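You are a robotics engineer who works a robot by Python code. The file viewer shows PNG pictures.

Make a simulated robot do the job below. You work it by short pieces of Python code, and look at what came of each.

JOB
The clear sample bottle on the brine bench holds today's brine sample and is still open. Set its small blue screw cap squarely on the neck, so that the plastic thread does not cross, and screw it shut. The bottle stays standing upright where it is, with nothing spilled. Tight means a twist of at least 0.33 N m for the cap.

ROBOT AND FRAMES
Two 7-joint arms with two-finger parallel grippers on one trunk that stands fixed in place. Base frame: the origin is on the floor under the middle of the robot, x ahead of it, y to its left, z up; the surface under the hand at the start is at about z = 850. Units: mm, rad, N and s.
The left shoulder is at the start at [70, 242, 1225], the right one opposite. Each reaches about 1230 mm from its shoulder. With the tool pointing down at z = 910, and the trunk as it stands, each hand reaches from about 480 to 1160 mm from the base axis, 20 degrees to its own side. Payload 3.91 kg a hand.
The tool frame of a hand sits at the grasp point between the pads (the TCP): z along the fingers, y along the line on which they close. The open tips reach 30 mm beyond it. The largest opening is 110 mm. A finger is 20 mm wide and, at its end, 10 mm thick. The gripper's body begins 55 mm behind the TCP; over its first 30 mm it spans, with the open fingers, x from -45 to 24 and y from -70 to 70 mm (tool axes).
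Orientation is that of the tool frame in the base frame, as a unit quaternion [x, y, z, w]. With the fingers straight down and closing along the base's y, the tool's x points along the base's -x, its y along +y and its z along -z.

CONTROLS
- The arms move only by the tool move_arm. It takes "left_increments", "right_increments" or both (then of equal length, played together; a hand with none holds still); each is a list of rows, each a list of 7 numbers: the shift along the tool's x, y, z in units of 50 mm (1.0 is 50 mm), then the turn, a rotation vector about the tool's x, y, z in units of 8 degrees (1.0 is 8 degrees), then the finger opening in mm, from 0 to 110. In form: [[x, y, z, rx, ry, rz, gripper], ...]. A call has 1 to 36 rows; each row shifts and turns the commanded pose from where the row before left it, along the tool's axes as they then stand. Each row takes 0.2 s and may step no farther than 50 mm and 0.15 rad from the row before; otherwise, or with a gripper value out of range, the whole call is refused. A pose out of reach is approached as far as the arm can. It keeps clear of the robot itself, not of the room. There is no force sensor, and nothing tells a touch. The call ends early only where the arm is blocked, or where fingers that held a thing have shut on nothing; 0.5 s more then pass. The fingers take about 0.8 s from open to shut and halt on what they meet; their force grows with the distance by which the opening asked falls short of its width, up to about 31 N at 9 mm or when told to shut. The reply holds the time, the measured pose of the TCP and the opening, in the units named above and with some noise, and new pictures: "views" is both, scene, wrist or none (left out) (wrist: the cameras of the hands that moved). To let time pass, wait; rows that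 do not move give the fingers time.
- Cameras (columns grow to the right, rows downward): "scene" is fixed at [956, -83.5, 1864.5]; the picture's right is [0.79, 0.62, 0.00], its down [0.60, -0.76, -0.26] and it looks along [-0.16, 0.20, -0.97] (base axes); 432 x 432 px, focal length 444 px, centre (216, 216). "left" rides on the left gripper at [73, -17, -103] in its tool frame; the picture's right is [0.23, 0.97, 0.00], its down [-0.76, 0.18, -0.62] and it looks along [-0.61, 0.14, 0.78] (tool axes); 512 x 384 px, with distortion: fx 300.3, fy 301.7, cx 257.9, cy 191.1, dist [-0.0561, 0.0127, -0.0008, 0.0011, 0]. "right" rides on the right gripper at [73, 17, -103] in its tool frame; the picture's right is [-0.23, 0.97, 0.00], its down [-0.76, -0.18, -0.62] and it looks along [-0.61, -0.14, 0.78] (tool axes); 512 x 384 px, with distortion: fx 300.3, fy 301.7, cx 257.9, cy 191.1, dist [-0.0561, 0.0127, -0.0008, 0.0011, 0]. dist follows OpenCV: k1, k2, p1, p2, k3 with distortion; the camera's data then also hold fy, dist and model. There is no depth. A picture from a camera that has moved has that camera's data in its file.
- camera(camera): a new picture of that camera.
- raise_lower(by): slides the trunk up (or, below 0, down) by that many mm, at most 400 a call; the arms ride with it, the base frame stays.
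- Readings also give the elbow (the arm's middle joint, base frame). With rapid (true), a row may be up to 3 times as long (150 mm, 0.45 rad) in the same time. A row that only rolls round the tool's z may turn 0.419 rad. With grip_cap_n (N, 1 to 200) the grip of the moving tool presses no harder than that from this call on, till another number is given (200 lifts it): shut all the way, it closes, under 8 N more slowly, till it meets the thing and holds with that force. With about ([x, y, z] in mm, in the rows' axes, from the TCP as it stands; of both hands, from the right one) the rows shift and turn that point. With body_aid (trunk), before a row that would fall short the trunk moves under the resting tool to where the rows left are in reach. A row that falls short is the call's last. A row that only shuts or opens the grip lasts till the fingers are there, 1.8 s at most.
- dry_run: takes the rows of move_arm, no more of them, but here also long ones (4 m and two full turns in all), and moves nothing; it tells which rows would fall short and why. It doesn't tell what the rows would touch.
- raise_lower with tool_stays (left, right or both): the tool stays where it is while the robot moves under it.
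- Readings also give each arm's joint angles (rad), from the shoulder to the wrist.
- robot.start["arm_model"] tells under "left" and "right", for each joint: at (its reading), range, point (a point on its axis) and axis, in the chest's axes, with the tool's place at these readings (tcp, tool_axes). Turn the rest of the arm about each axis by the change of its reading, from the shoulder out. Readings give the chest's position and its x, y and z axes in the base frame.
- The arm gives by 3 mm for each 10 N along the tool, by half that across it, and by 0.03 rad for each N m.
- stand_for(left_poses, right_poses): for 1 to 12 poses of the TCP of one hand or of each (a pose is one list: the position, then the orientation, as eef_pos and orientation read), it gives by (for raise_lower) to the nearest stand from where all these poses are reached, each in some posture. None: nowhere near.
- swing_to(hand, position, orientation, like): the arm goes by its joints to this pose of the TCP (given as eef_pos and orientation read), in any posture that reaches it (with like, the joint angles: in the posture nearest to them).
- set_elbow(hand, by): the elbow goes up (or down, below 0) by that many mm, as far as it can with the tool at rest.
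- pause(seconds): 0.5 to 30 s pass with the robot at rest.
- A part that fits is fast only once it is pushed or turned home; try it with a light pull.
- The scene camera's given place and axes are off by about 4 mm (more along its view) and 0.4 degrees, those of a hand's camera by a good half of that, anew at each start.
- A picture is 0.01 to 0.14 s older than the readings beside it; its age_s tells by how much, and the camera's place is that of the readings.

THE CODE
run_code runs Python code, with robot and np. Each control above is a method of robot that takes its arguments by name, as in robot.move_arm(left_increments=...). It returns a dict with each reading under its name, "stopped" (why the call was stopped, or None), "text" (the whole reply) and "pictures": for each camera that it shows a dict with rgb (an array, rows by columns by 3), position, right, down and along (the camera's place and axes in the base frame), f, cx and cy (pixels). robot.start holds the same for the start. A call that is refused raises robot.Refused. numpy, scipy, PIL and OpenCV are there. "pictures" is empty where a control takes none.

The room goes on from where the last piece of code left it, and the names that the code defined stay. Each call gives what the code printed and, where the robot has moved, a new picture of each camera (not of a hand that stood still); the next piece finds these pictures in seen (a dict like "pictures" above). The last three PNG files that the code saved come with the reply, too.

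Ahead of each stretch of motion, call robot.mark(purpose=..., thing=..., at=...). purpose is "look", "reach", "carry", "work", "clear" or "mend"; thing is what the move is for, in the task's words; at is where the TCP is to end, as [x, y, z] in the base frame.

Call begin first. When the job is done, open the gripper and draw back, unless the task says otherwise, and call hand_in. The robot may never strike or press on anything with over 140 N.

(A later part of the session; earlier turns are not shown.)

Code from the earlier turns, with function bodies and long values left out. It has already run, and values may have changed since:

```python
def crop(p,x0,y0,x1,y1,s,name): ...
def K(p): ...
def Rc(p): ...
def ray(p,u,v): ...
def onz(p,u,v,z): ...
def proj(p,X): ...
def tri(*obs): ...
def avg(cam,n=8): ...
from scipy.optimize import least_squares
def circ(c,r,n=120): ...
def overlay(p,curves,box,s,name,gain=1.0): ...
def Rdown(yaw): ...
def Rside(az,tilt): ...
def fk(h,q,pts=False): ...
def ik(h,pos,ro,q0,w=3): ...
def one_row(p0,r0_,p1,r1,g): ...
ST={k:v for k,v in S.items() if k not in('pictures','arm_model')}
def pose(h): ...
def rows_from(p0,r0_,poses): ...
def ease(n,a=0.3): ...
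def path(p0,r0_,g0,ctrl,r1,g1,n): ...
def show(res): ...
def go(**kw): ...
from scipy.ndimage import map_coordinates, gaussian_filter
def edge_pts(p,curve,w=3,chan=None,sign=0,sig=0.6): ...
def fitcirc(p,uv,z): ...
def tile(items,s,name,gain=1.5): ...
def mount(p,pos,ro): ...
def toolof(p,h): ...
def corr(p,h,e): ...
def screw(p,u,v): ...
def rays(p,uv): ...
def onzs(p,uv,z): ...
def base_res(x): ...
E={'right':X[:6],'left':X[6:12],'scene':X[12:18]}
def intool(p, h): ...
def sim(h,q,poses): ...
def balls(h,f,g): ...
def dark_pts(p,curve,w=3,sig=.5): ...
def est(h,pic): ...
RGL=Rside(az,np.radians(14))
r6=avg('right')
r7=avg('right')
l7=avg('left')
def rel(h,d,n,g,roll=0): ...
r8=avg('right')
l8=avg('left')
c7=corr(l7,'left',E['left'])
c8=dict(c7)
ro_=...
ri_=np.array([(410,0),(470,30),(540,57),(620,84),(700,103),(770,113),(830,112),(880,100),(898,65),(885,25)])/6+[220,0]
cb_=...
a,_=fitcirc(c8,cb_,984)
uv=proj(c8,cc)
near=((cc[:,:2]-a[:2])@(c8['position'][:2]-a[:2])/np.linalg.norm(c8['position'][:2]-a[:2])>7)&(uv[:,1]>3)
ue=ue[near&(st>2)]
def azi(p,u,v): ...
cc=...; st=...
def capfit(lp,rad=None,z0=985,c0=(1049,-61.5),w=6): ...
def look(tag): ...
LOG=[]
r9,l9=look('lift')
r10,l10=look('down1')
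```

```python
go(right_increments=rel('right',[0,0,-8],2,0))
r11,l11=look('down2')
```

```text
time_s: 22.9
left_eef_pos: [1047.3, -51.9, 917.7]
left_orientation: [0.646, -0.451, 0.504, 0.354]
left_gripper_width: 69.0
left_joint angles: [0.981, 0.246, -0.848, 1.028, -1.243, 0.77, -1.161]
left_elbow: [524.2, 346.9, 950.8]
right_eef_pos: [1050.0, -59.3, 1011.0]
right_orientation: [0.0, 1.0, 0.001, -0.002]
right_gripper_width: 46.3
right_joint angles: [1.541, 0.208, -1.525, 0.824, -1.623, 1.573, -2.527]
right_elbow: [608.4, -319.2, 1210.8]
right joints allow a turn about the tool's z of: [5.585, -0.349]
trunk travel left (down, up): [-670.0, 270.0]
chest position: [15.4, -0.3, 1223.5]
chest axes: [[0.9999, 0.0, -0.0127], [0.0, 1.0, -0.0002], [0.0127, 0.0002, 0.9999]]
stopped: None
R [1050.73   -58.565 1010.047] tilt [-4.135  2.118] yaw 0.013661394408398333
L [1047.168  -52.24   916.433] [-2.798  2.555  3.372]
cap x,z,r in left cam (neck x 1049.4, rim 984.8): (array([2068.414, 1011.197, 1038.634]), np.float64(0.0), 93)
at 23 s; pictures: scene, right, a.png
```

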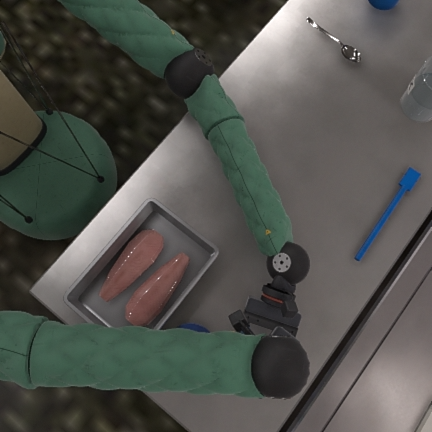

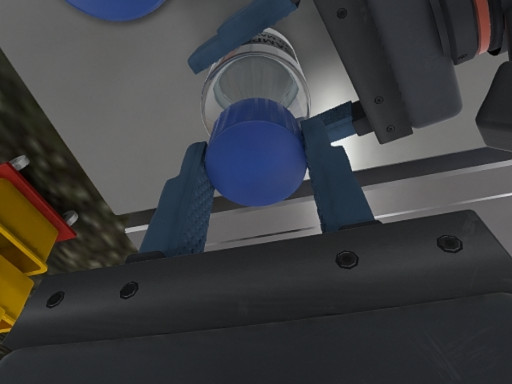

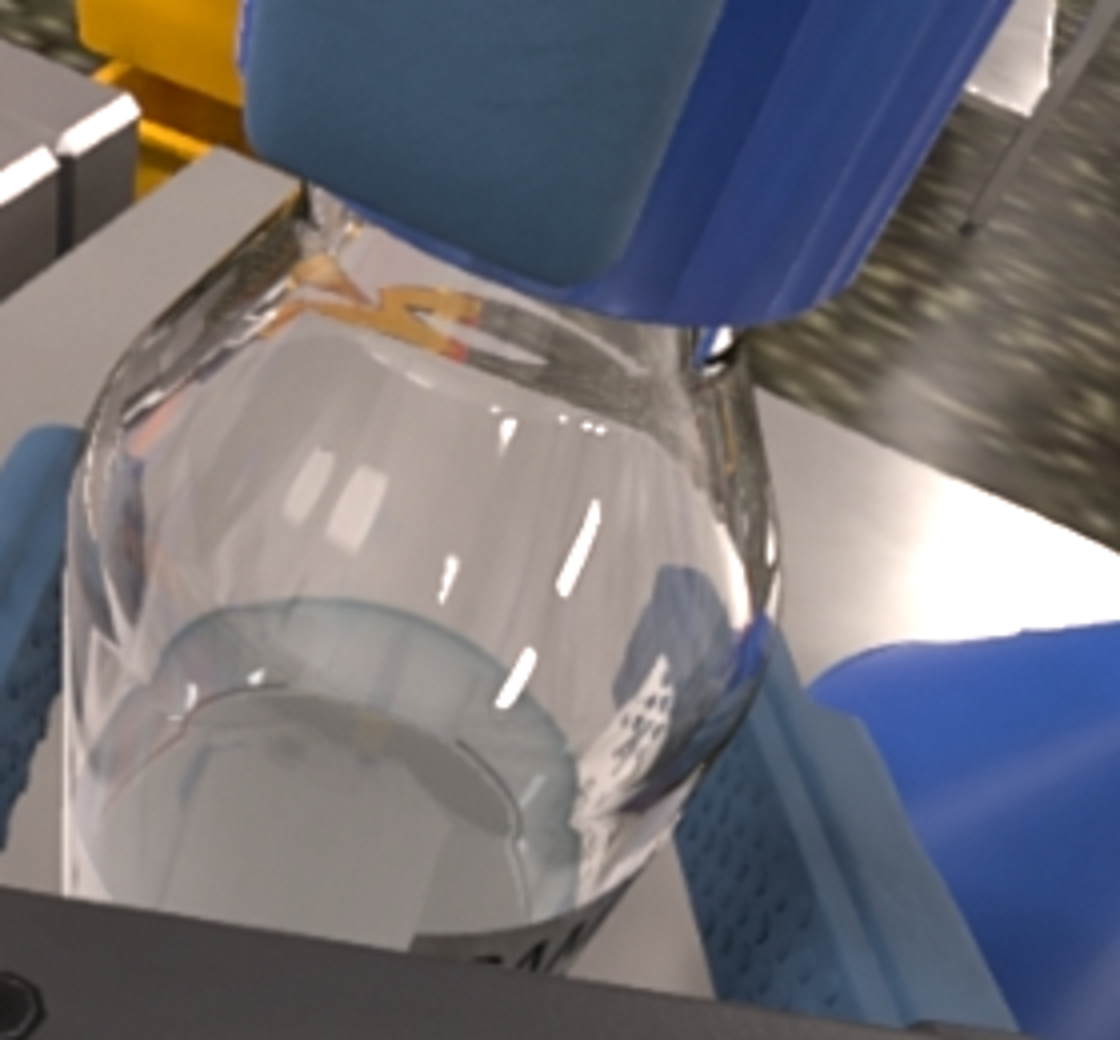

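```python
def capfit(lp):
    c=dict(c7)
    im=gaussian_filter(lp['rgb'],(.7,.7,0));bl=(im[...,2]-im[...,1])/(im.sum(2)+10);fb=(im[...,2]-im[...,0])/(im.sum(2)+10)
    pts=[]
    for u in range(205,412,2):
        m=fb[:190,u]>0.09
        idx=np.where(m)[0]
        if len(idx)<8: continue
        i=idx[0]+np.argmin(m[idx[0]:])
        if i>8 and bl[i-4,u]>.13: pts.append((u+.5,i-1+(fb[i-1,u]-.09)/(fb[i-1,u]-fb[i,u])+.5))
    pts=np.array(pts)
    if len(pts)<10: return None
    def res(a): return np.linalg.norm(onzs(c,pts,a[1])[:,:2]-[a[0],-61.5],axis=1)-23.3
    s=min((least_squares(res,[1049.4,z],loss='cauchy',f_scale=.3,bounds=([1040,955],[1060,990])) for z in(962,968,974,981)),key=lambda s:s.cost)
    return s.x,round(float(np.median(abs(s.fun))),2),len(pts)
print([capfit(l) for l in(l8,l9,l10,l11)])
go(right_increments=rel('right',[0,-.4,-6],2,0))
r12,l12=look('down3')
```

```text
[(array([1047.183,  984.667]), 0.19, 61), (array([1048.991,  984.747]), 0.22, 58), (array([1049.25 ,  981.614]), 0.22, 73), (array([1049.405,  973.214]), 0.12, 51)]
time_s: 23.5
left_eef_pos: [1047.3, -51.7, 917.6]
left_orientation: [0.647, -0.45, 0.505, 0.352]
left_gripper_width: 69.0
left_joint angles: [0.979, 0.246, -0.846, 1.028, -1.243, 0.77, -1.162]
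left_elbow: [524.2, 346.9, 950.8]
right_eef_pos: [1049.6, -59.4, 1006.9]
right_orientation: [0.0, 1.0, 0.0, -0.002]
right_gripper_width: 46.3
right_joint angles: [1.538, 0.206, -1.527, 0.824, -1.625, 1.567, -2.527]
right_elbow: [606.9, -317.9, 1209.3]
right joints allow a turn about the tool's z of: [5.585, -0.349]
trunk travel left (down, up): [-670.0, 270.0]
chest position: [15.1, -0.3, 1223.6]
chest axes: [[0.9999, -0.0001, -0.0124], [0.0001, 1.0, -0.0001], [0.0124, 0.0001, 0.9999]]
stopped: None
R [1048.765  -57.788 1007.105] tilt [-4.663  2.302] yaw -0.018814103551994924
L [1047.11   -51.995  916.411] [-2.363  1.31   3.641]
cap x,z,r in left cam (neck x 1049.4, rim 984.8): (array([1049.087,  969.439]), 0.12, 54)
at 24 s; pictures: scene, right, a.png
```

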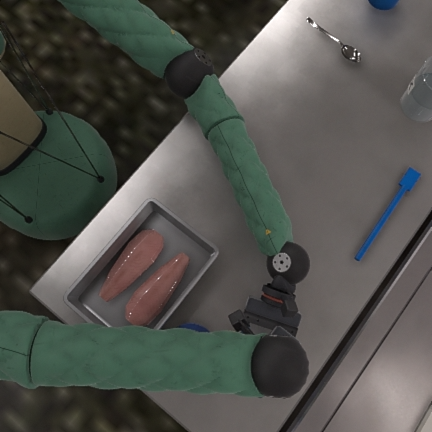

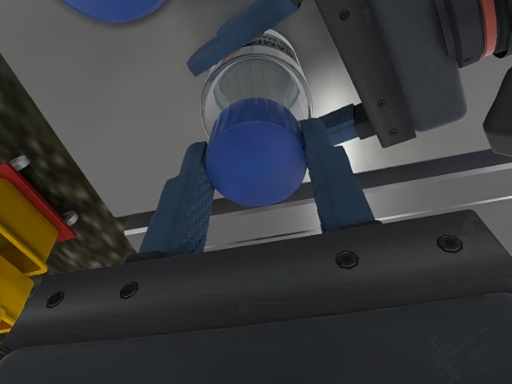

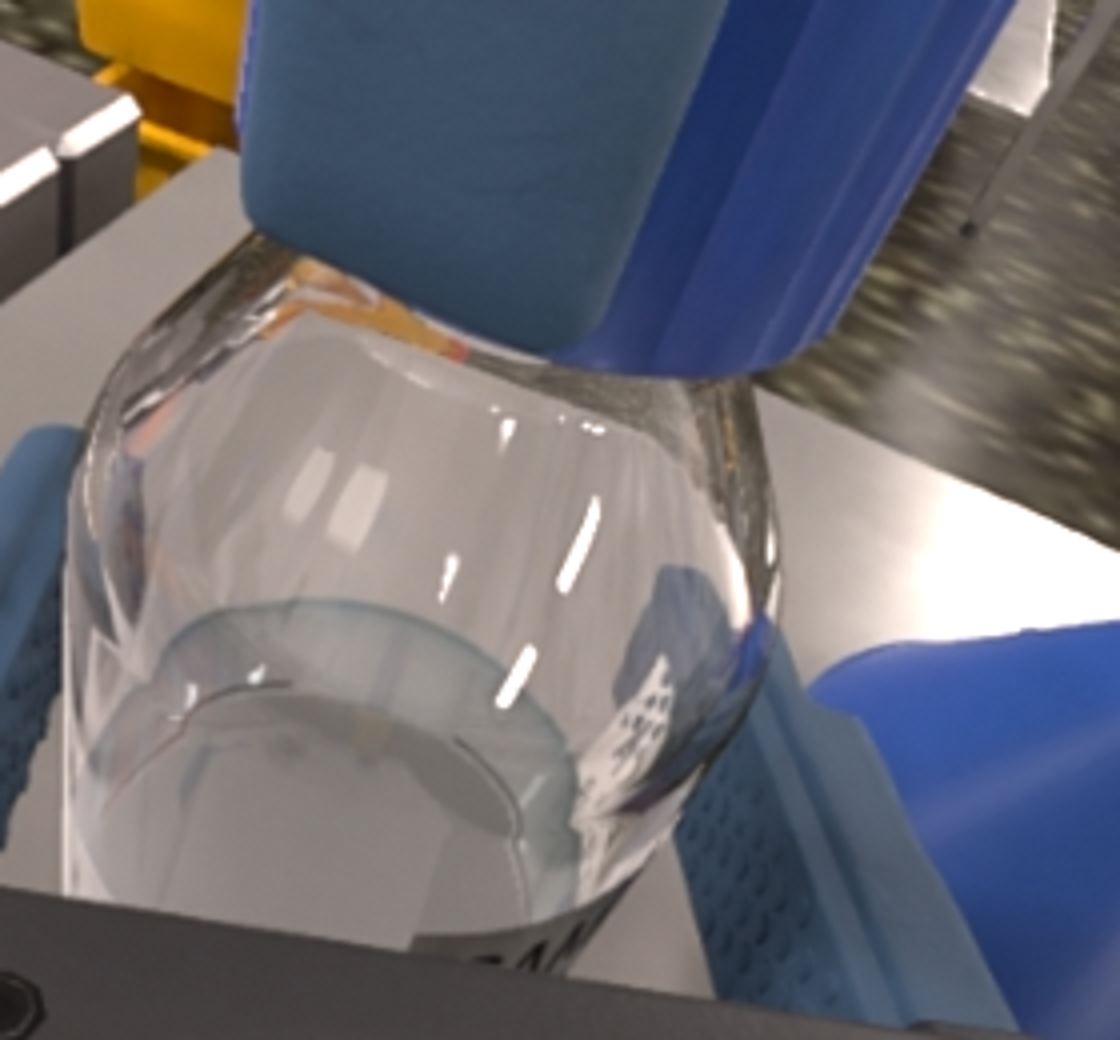

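```python
def screw_rows(deg,dz,g=0):
    n=int(np.ceil(abs(deg)/8.5));return [[0,0,dz/n/50,0,0,deg/n/8,g]]*n
rows=screw_rows(220,2.6)
d=robot.dry_run(right_increments=rows)['text'];print(d);assert d=='every row is in reach'
robot.mark(purpose='work',thing='small blue screw cap',at=[1050,-59.5,1003])
go(right_increments=rows)
r13,l13=look('turn220')
tile([(r12,(190,85,330,215)),(r13,(190,85,330,215))],5,'c.png',1.3)
```

```text
every row is in reach
time_s: 29.4
left_eef_pos: [1047.5, -51.8, 917.7]
left_orientation: [0.647, -0.45, 0.505, 0.352]
left_gripper_width: 69.0
left_joint angles: [0.981, 0.244, -0.846, 1.023, -1.241, 0.771, -1.164]
left_elbow: [523.5, 347.9, 950.8]
right_eef_pos: [1048.7, -59.1, 1004.0]
right_orientation: [0.94, -0.34, -0.001, 0.0]
right_gripper_width: 46.3
right_joint angles: [1.52, 0.208, -1.489, 0.826, -1.662, 1.581, 1.309]
right_elbow: [607.5, -320.3, 1200.8]
right joints allow a turn about the tool's z of: [1.745, -4.189]
trunk travel left (down, up): [-670.0, 270.0]
chest position: [15.1, 1.4, 1223.9]
chest axes: [[0.9999, -0.0001, -0.012], [0.0001, 1.0, -0.0004], [0.012, 0.0004, 0.9999]]
stopped: None
R [1049.173  -58.301 1003.724] tilt [-1.674  1.023] yaw 140.2360401677025
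L [1047.344  -52.12   916.425] [-2.552  1.458  3.024]
cap x,z,r in left cam (neck x 1049.4, rim 984.8): (array([1049.326,  967.037]), 0.08, 74)
at 29 s; pictures: scene, right, a.png, c.png
```

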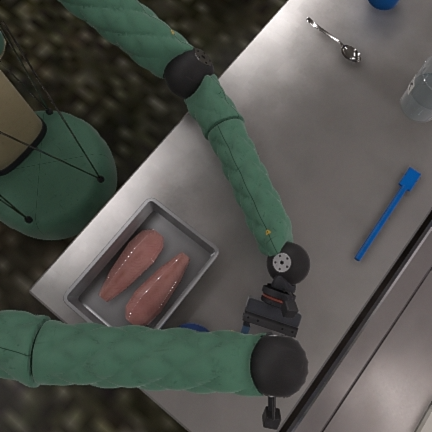

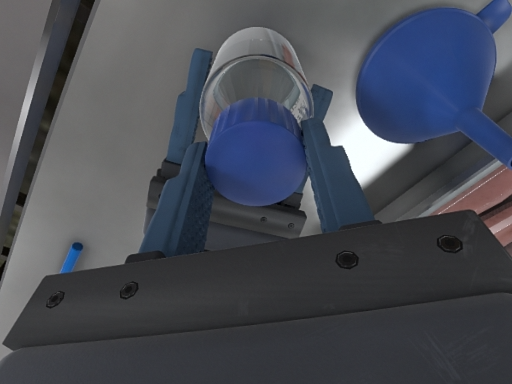

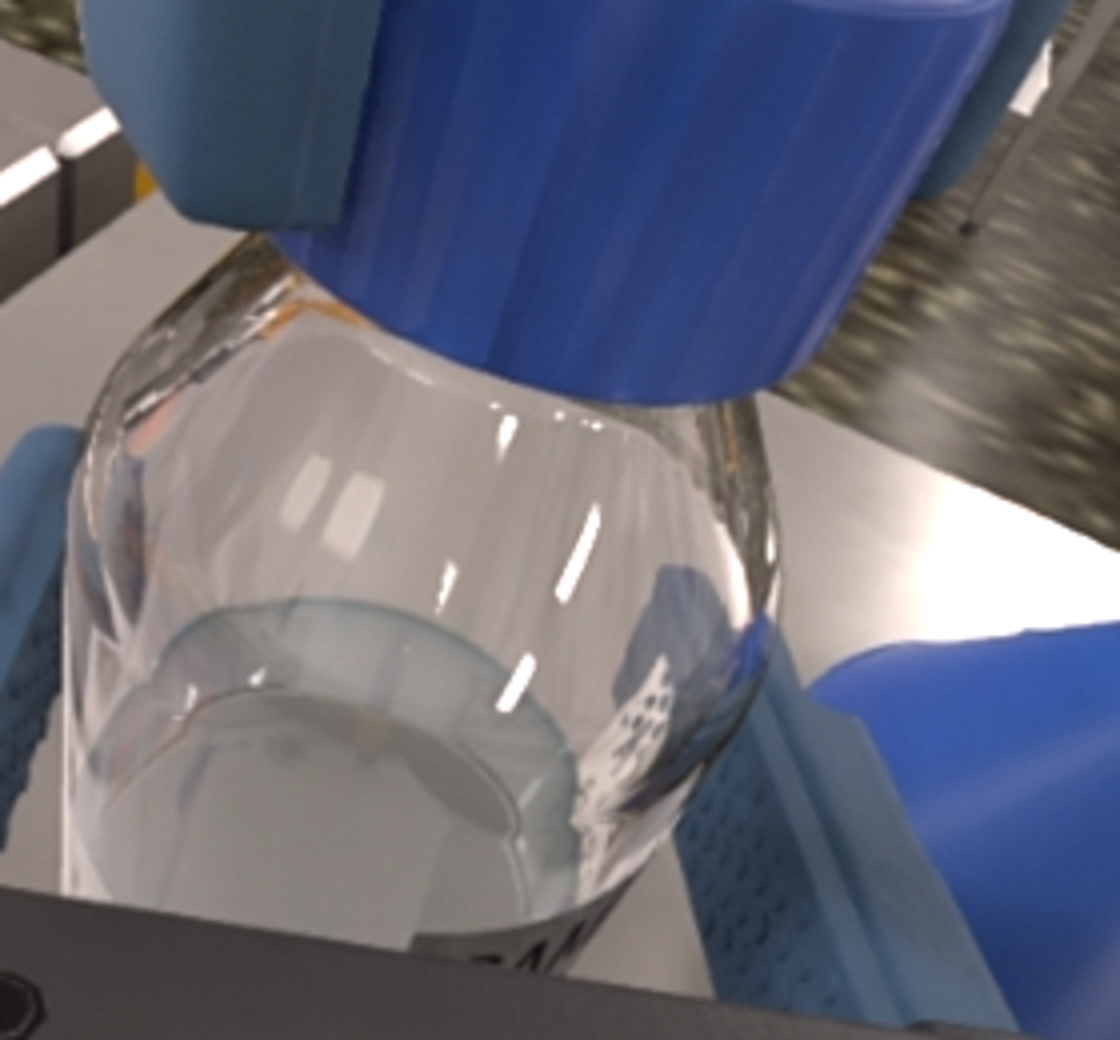

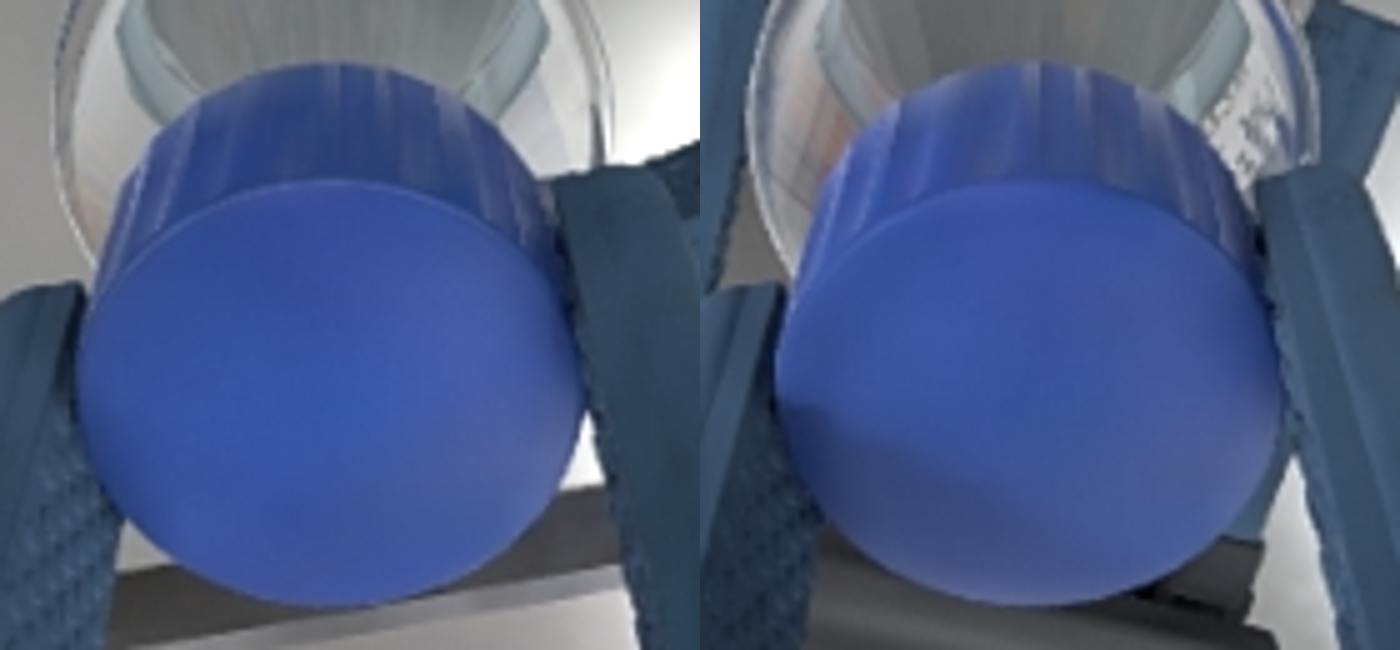

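```python
def ribs(rp):
    t=intool(rp,'right');a=np.radians(np.arange(110,226,.25));g=rp['rgb'][...,:2].mean(2);out=[]
    for z in np.arange(-33,-19,1.):
        uv=proj(t,np.c_[.4+23.7*np.cos(a),-.4+23.7*np.sin(a),np.full(len(a),z)])-.5
        out.append(map_coordinates(g,[uv[:,1],uv[:,0]],order=1))
    pr=np.mean(out,0);return pr-gaussian_filter(pr,24)
def slip(a,b):
    A,B_=ribs(a),ribs(b);c=[np.corrcoef(A[50:-50],np.roll(B_,-k)[50:-50])[0,1] for k in range(-45,46)];i=int(np.argmax(c));return (i-45)*.25,round(c[i],2)
print('slip so far',slip(r12,r13))
go(right_increments=screw_rows(68,0.4))
r14,l14=look('turn288');print('expected yaw',360-288,'slip',slip(r13,r14))
tile([(r13,(190,85,330,215)),(r14,(190,85,330,215))],5,'c.png',1.3)
```

```text
slip so far (0.0, np.float64(0.95))
time_s: 31.3
left_eef_pos: [1047.6, -51.9, 917.6]
left_orientation: [0.647, -0.45, 0.505, 0.352]
left_gripper_width: 69.0
left_joint angles: [0.979, 0.243, -0.845, 1.019, -1.239, 0.771, -1.171]
left_elbow: [523.4, 343.2, 949.8]
right_eef_pos: [1050.3, -59.4, 1003.0]
right_orientation: [-0.591, 0.806, 0.002, -0.001]
right_gripper_width: 46.3
right_joint angles: [1.497, 0.202, -1.436, 0.819, -1.707, 1.599, 2.485]
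right_elbow: [604.7, -312.2, 1193.7]
right joints allow a turn about the tool's z of: [0.524, -5.411]
trunk travel left (down, up): [-670.0, 270.0]
chest position: [15.4, 0.1, 1227.3]
chest axes: [[0.9999, 0.0, -0.0119], [0.0, 1.0, -0.0003], [0.0119, 0.0003, 0.9999]]
stopped: None
R [1050.557  -59.267 1001.544] tilt [-4.052  1.758] yaw 72.392239107009
L [1047.477  -52.164  916.454] [-4.079  1.328  3.258]
cap x,z,r in left cam (neck x 1049.4, rim 984.8): (array([1049.541,  966.317]), 0.05, 66)
expected yaw 72 slip (-0.25, np.float64(0.96))
at 31 s; pictures: scene, right, a.png, c.png
```

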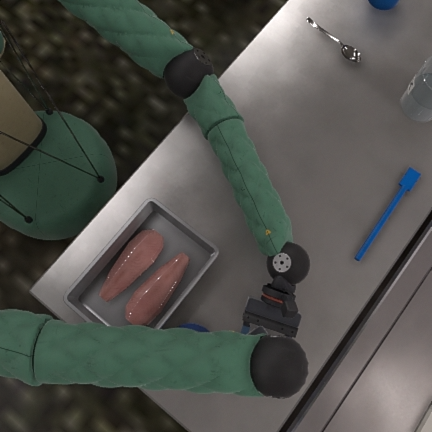

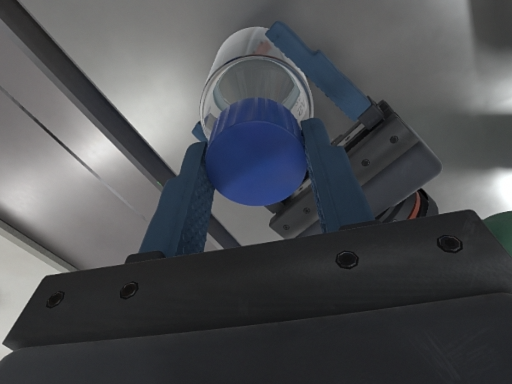

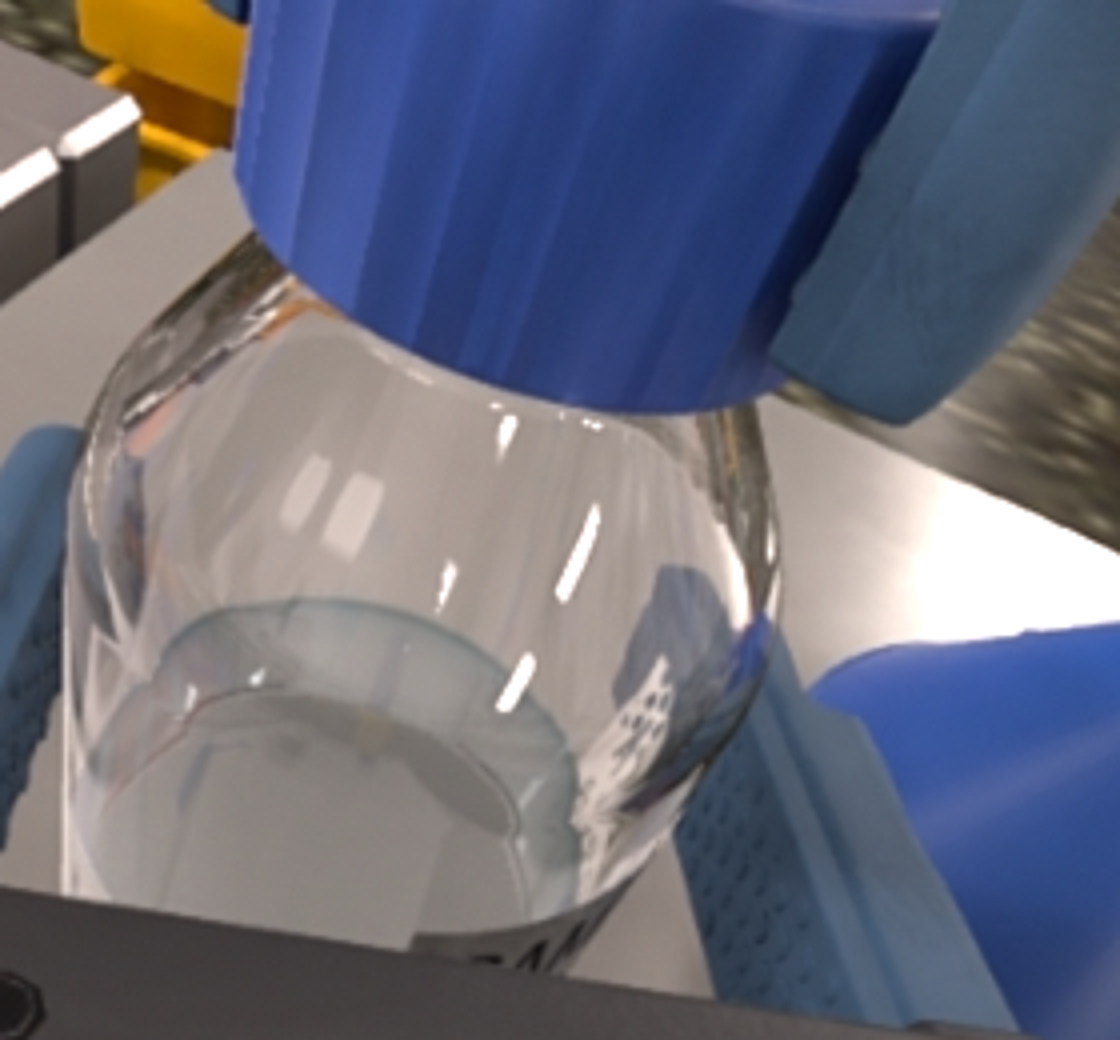

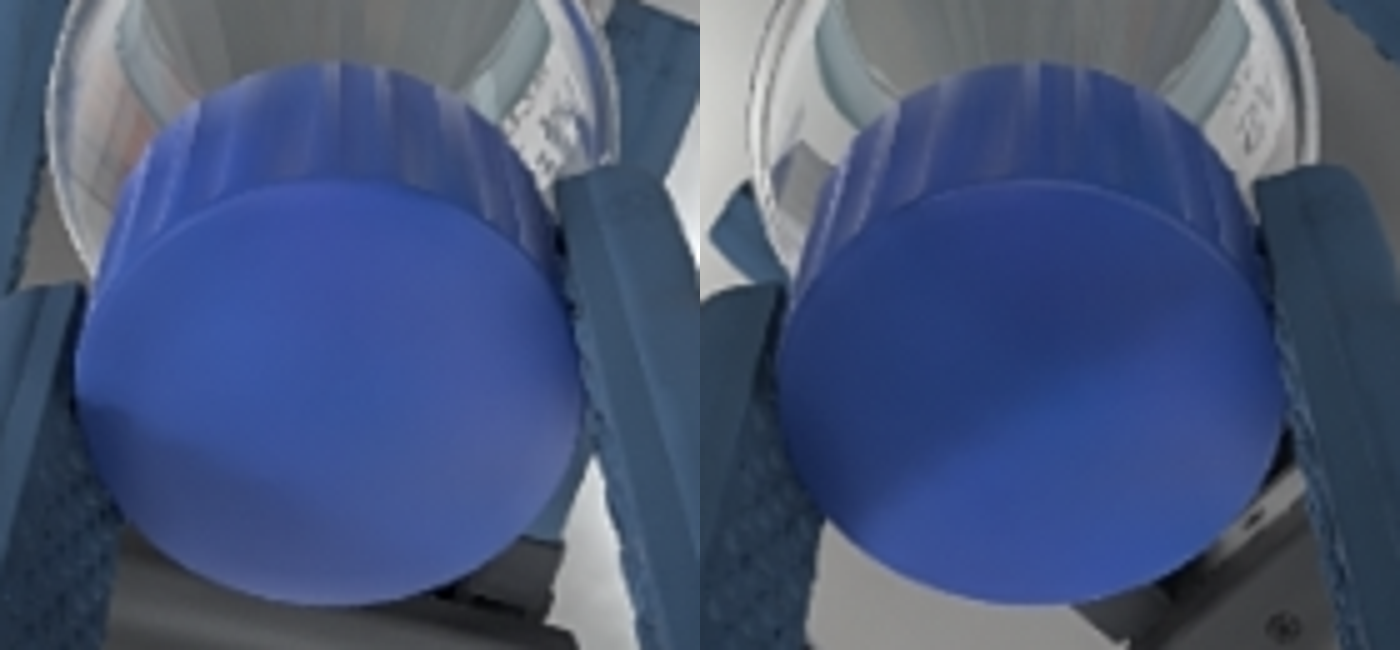

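```python
rows=screw_rows(25,0.0)
d=robot.dry_run(right_increments=rows)['text'];print(d);assert d=='every row is in reach'
go(right_increments=rows)
r15,l15=look('turn313');print('expected yaw',360-313,'slip',slip(r13,r15))
```

```text
every row is in reach
time_s: 32.2
left_eef_pos: [1047.3, -52.0, 917.6]
left_orientation: [0.646, -0.451, 0.505, 0.353]
left_gripper_width: 69.0
left_joint angles: [0.977, 0.243, -0.845, 1.023, -1.239, 0.771, -1.171]
left_elbow: [522.1, 347.2, 951.9]
right_eef_pos: [1050.0, -59.6, 1002.7]
right_orientation: [-0.404, 0.915, 0.001, -0.001]
right_gripper_width: 46.3
right_joint angles: [1.492, 0.204, -1.428, 0.822, -1.717, 1.602, 2.922]
right_elbow: [603.8, -316.1, 1190.1]
right joints allow a turn about the tool's z of: [0.175, -5.76]
trunk travel left (down, up): [-670.0, 270.0]
chest position: [15.8, 0.2, 1227.3]
chest axes: [[0.9999, -0.0001, -0.0122], [0.0001, 1.0, -0.0004], [0.0122, 0.0004, 0.9999]]
stopped: None
R [1050.357  -58.605 1002.918] tilt [-1.927  1.218] yaw 47.54062748713692
L [1045.911  -51.089  917.394] [-2.043  0.475  1.495]
cap x,z,r in left cam (neck x 1049.4, rim 984.8): (array([1049.588,  966.026]), 0.03, 50)
expected yaw 47 slip (-0.25, np.float64(0.93))
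at 32 s; pictures: scene, right, a.png
```

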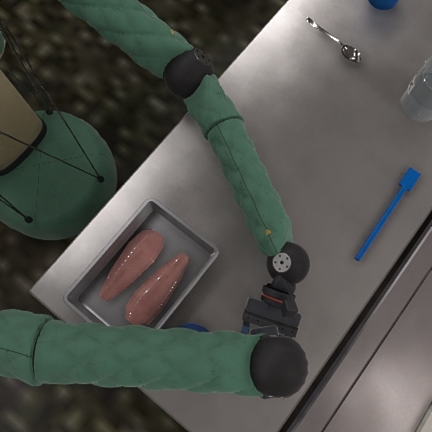

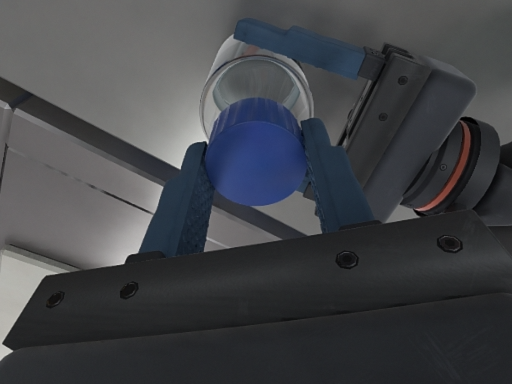

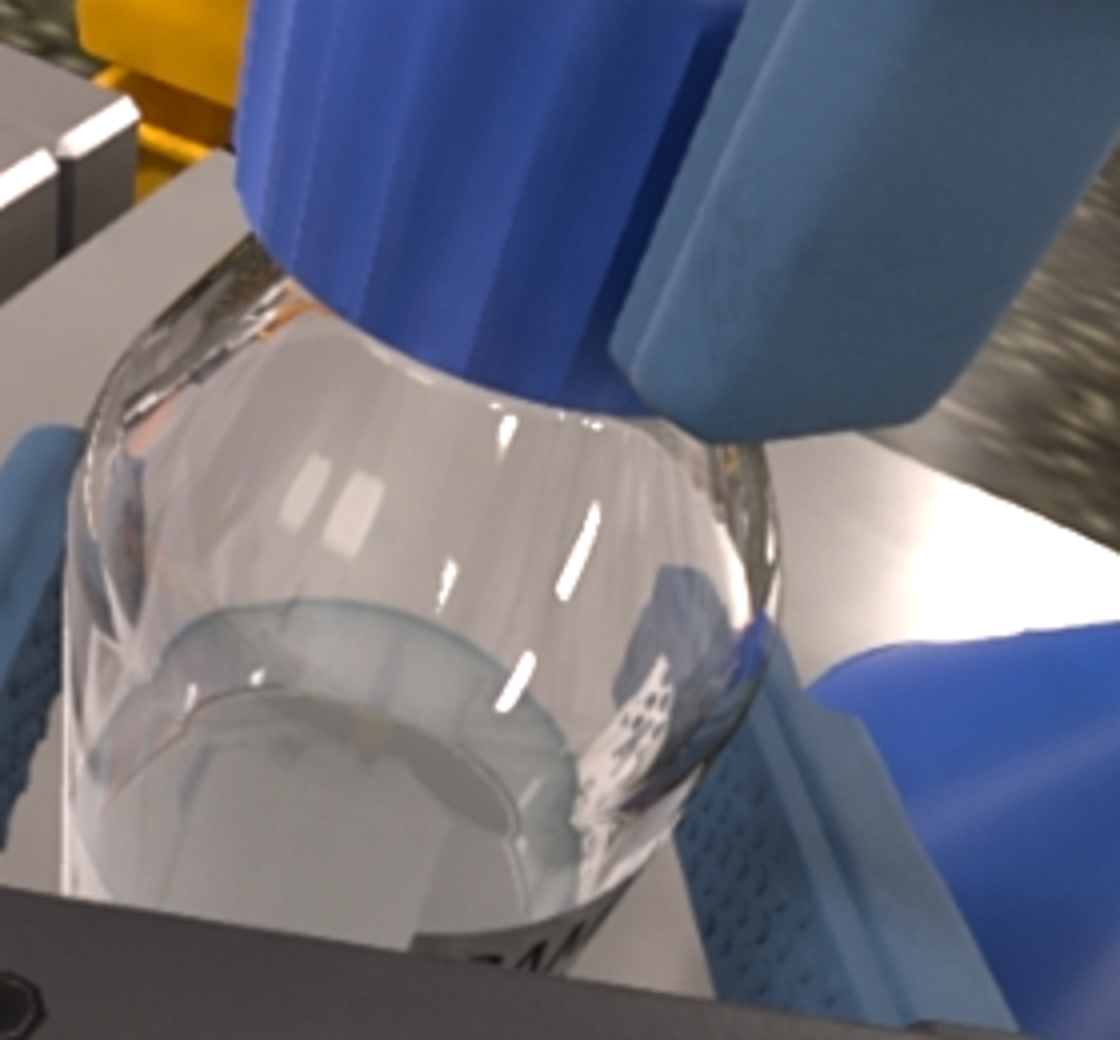

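```python
rows=[[0,0,-2.5/50,0,0,0,62],[0,0,0,0,0,0,64]]+[[0,0,0,0,0,-a/8,64] for a in [12]+[23.9]*9+[12.9]]
d=robot.dry_run(right_increments=rows)['text'];print(d);assert d=='every row is in reach'
robot.mark(purpose='work',thing='small blue screw cap',at=[1050,-59.5,1002])
go(right_increments=rows)
r16,l16=look('back')
t=intool(r16,'right');u,st=edge_pts(t,circ([0,0,-12.5],23.5,60),6);u=u[st>2]
for z in(-11,-12,-13,-14):print(z,fitcirc(t,u,z))
```

```text
every row is in reach
time_s: 36.1
left_eef_pos: [1047.0, -52.2, 917.6]
left_orientation: [0.647, -0.449, 0.506, 0.352]
left_gripper_width: 69.0
left_joint angles: [0.977, 0.244, -0.846, 1.028, -1.241, 0.768, -1.168]
left_elbow: [522.9, 345.9, 949.6]
right_eef_pos: [1049.8, -57.6, 1003.0]
right_orientation: [0.593, 0.805, 0.001, -0.003]
right_gripper_width: 64.3
right_joint angles: [1.525, 0.209, -1.513, 0.826, -1.637, 1.566, -1.255]
right_elbow: [605.0, -317.0, 1203.4]
right joints allow a turn about the tool's z of: [4.189, -1.571]
trunk travel left (down, up): [-670.0, 270.0]
chest position: [15.5, 0.7, 1227.0]
chest axes: [[0.9999, -0.0001, -0.0129], [0.0001, 1.0, -0.0004], [0.0129, 0.0004, 0.9999]]
stopped: None
R [1049.262  -58.801 1001.748] tilt [-3.242  6.982] yaw -72.8546593851507
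L [1045.589  -51.356  917.362] [-1.715  0.847  1.653]
cap x,z,r in left cam (neck x 1049.4, rim 984.8): (array([1049.455,  966.039]), 0.06, 90)
-11 (array([ 1.049, -1.737, 23.53 ]), np.float64(1.048598052408849))
-12 (array([ 1.723, -1.91 , 23.735]), np.float64(1.057854585604484))
-13 (array([ 2.397, -2.083, 23.94 ]), np.float64(1.067111137677038))
-14 (array([ 3.071, -2.256, 24.145]), np.float64(1.0763677162867482))
at 36 s; pictures: scene, right, a.png
```

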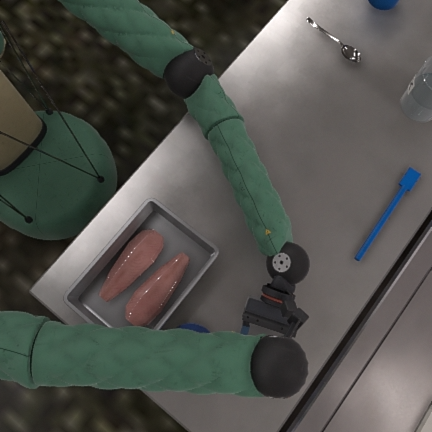

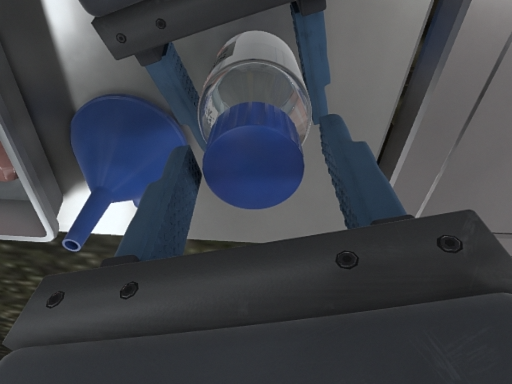

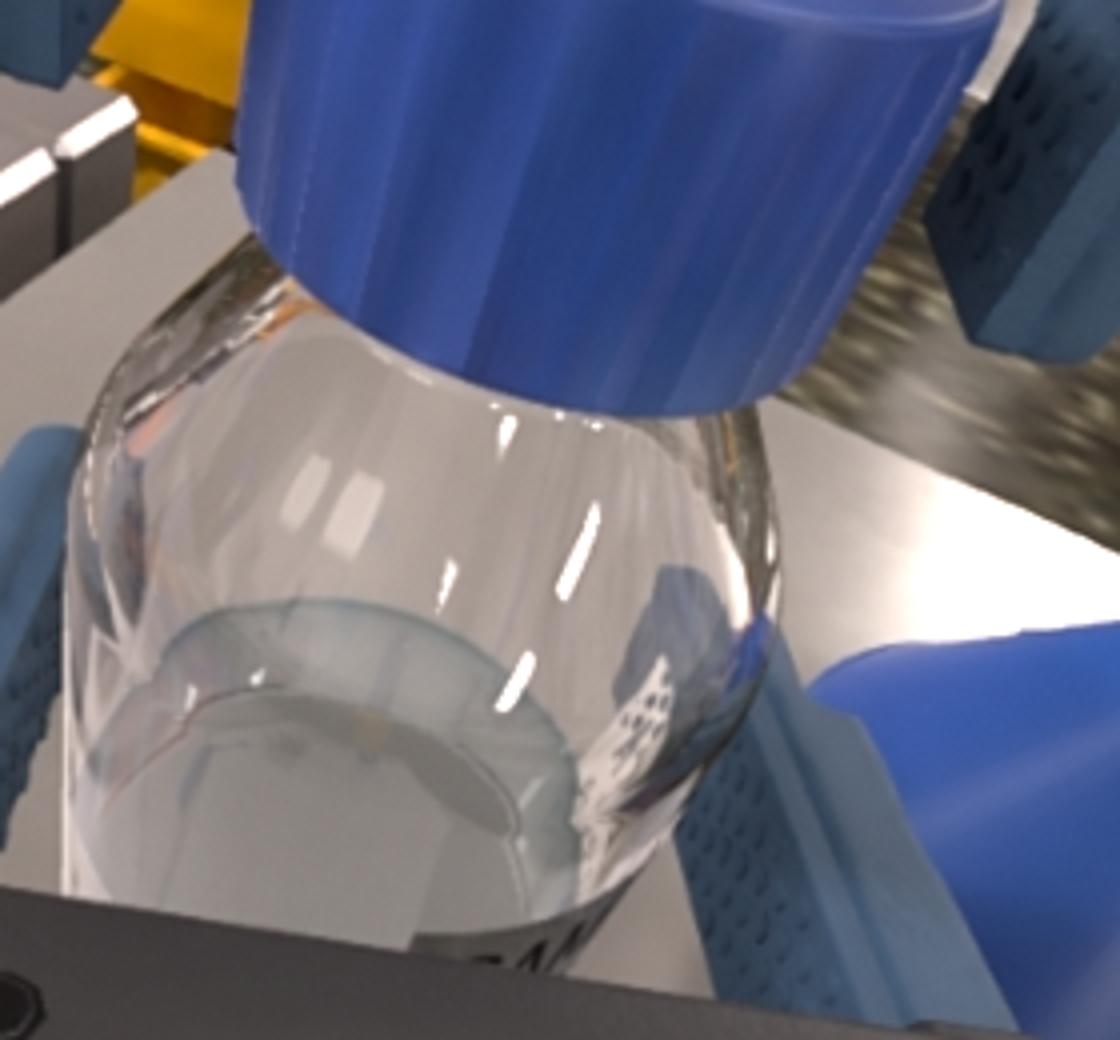

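```python
go(right_increments=rel('right',[1.2,-1.3,0],1,55)+[[0,0,0,0,0,0,0]],grip_cap_n=24)
r17,l17=look('regrip')
go(right_increments=screw_rows(51,1.0))
r18,l18=look('turn364');print('expected yaw',-73-51,'slip',slip(r17,r18))
tile([(r17,(190,85,330,215)),(r18,(190,85,330,215))],5,'c.png',1.3)
```

```text
time_s: 37.3
left_eef_pos: [1046.9, -52.1, 917.6]
left_orientation: [0.646, -0.451, 0.505, 0.352]
left_gripper_width: 69.0
left_joint angles: [0.977, 0.244, -0.846, 1.026, -1.241, 0.77, -1.168]
left_elbow: [522.9, 345.9, 949.6]
right_eef_pos: [1049.9, -61.0, 1001.4]
right_orientation: [0.593, 0.805, 0.001, -0.003]
right_gripper_width: 46.3
right_joint angles: [1.525, 0.213, -1.513, 0.829, -1.635, 1.566, -1.257]
right_elbow: [604.4, -319.2, 1206.9]
right joints allow a turn about the tool's z of: [4.189, -1.571]
trunk travel left (down, up): [-670.0, 270.0]
chest position: [15.1, 0.6, 1227.0]
chest axes: [[0.9999, -0.0001, -0.0125], [0.0001, 1.0, -0.0003], [0.0125, 0.0003, 0.9999]]
stopped: None
R [1049.274  -61.486 1002.161] tilt [-3.723  8.116] yaw -72.88369464200196
L [1045.507  -51.232  917.357] [-0.412  0.591  1.581]
cap x,z,r in left cam (neck x 1049.4, rim 984.8): (array([1049.425,  966.019]), 0.05, 79)
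time_s: 38.9
left_eef_pos: [1047.3, -51.9, 917.7]
left_orientation: [0.647, -0.45, 0.504, 0.354]
left_gripper_width: 69.0
left_joint angles: [0.979, 0.244, -0.845, 1.023, -1.237, 0.773, -1.166]
left_elbow: [525.6, 347.9, 950.9]
right_eef_pos: [1049.2, -60.7, 1001.4]
right_orientation: [0.883, 0.469, -0.001, -0.004]
right_gripper_width: 46.3
right_joint angles: [1.522, 0.213, -1.504, 0.833, -1.644, 1.569, -0.361]
right_elbow: [605.5, -319.8, 1204.6]
right joints allow a turn about the tool's z of: [3.316, -2.443]
trunk travel left (down, up): [-670.0, 270.0]
chest position: [15.0, 0.5, 1227.0]
chest axes: [[0.9999, 0.0, -0.0125], [0.0, 1.0, -0.0002], [0.0125, 0.0002, 0.9999]]
stopped: None
R [1048.048  -60.258 1001.102] tilt [-3.369  7.345] yaw -124.06922067636214
L [1045.612  -51.573  917.042] [-4.166  2.999  3.204]
cap x,z,r in left cam (neck x 1049.4, rim 984.8): (array([1049.627,  965.469]), 0.04, 53)
expected yaw -124 slip (0.0, np.float64(0.87))
at 39 s; pictures: scene, right, a.png, c.png
```

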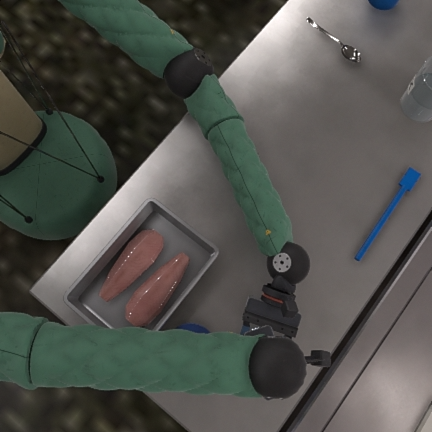

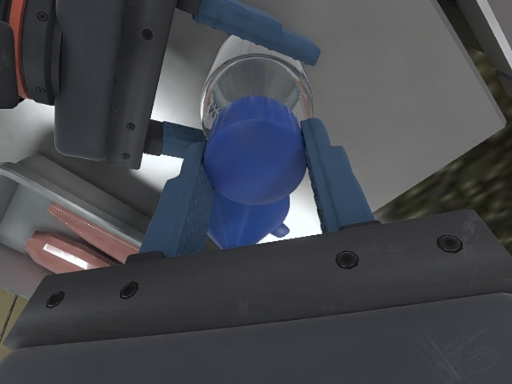

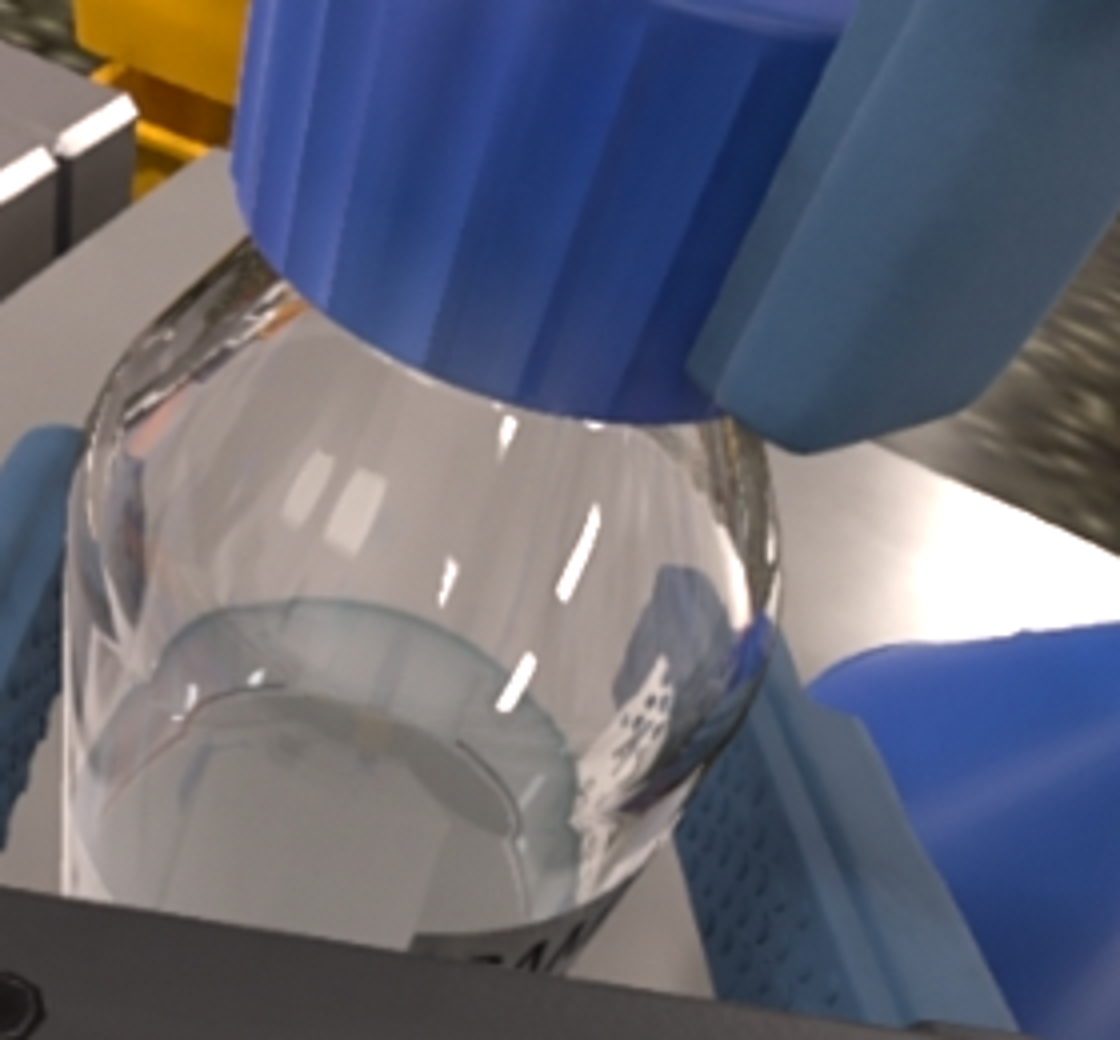

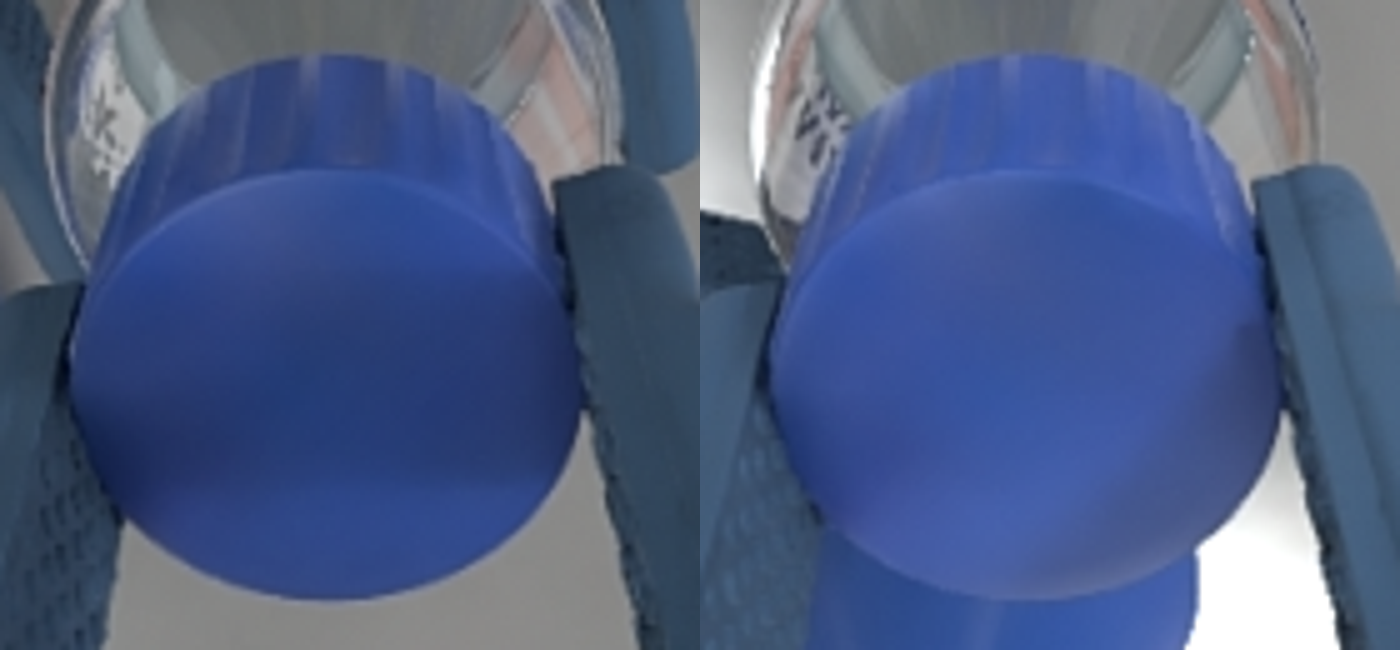

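```python
go(right_increments=screw_rows(59,0.65))
r19,l19=look('turn423');print('expected yaw',360-124-59,'slip',slip(r18,r19))
tile([(r18,(190,85,330,215)),(r19,(190,85,330,215))],5,'c.png',1.3)
```

```text
time_s: 40.6
left_eef_pos: [1047.5, -52.1, 917.7]
left_orientation: [0.645, -0.453, 0.502, 0.356]
left_gripper_width: 69.0
left_joint angles: [0.981, 0.241, -0.843, 1.014, -1.232, 0.785, -1.178]
left_elbow: [525.6, 345.1, 950.5]
right_eef_pos: [1047.1, -58.9, 999.9]
right_orientation: [1.0, -0.018, -0.001, -0.002]
right_gripper_width: 46.3
right_joint angles: [1.517, 0.215, -1.494, 0.838, -1.656, 1.571, 0.656]
right_elbow: [605.1, -323.4, 1200.8]
right joints allow a turn about the tool's z of: [2.269, -3.491]
trunk travel left (down, up): [-670.0, 270.0]
chest position: [15.2, 0.4, 1226.2]
chest axes: [[0.9999, 0.0001, -0.0124], [-0.0001, 1.0, -0.0003], [0.0124, 0.0003, 0.9999]]
stopped: None
R [1046.2    -58.942 1000.405] tilt [1.303 5.537] yaw 177.81215652713206
L [1047.4    -52.984  917.134] [-1.926  4.997 -7.846]
cap x,z,r in left cam (neck x 1049.4, rim 984.8): (array([1049.139,  965.331]), 0.22, 40)
expected yaw 177 slip (0.25, np.float64(0.84))
at 41 s; pictures: scene, right, a.png, c.png
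```

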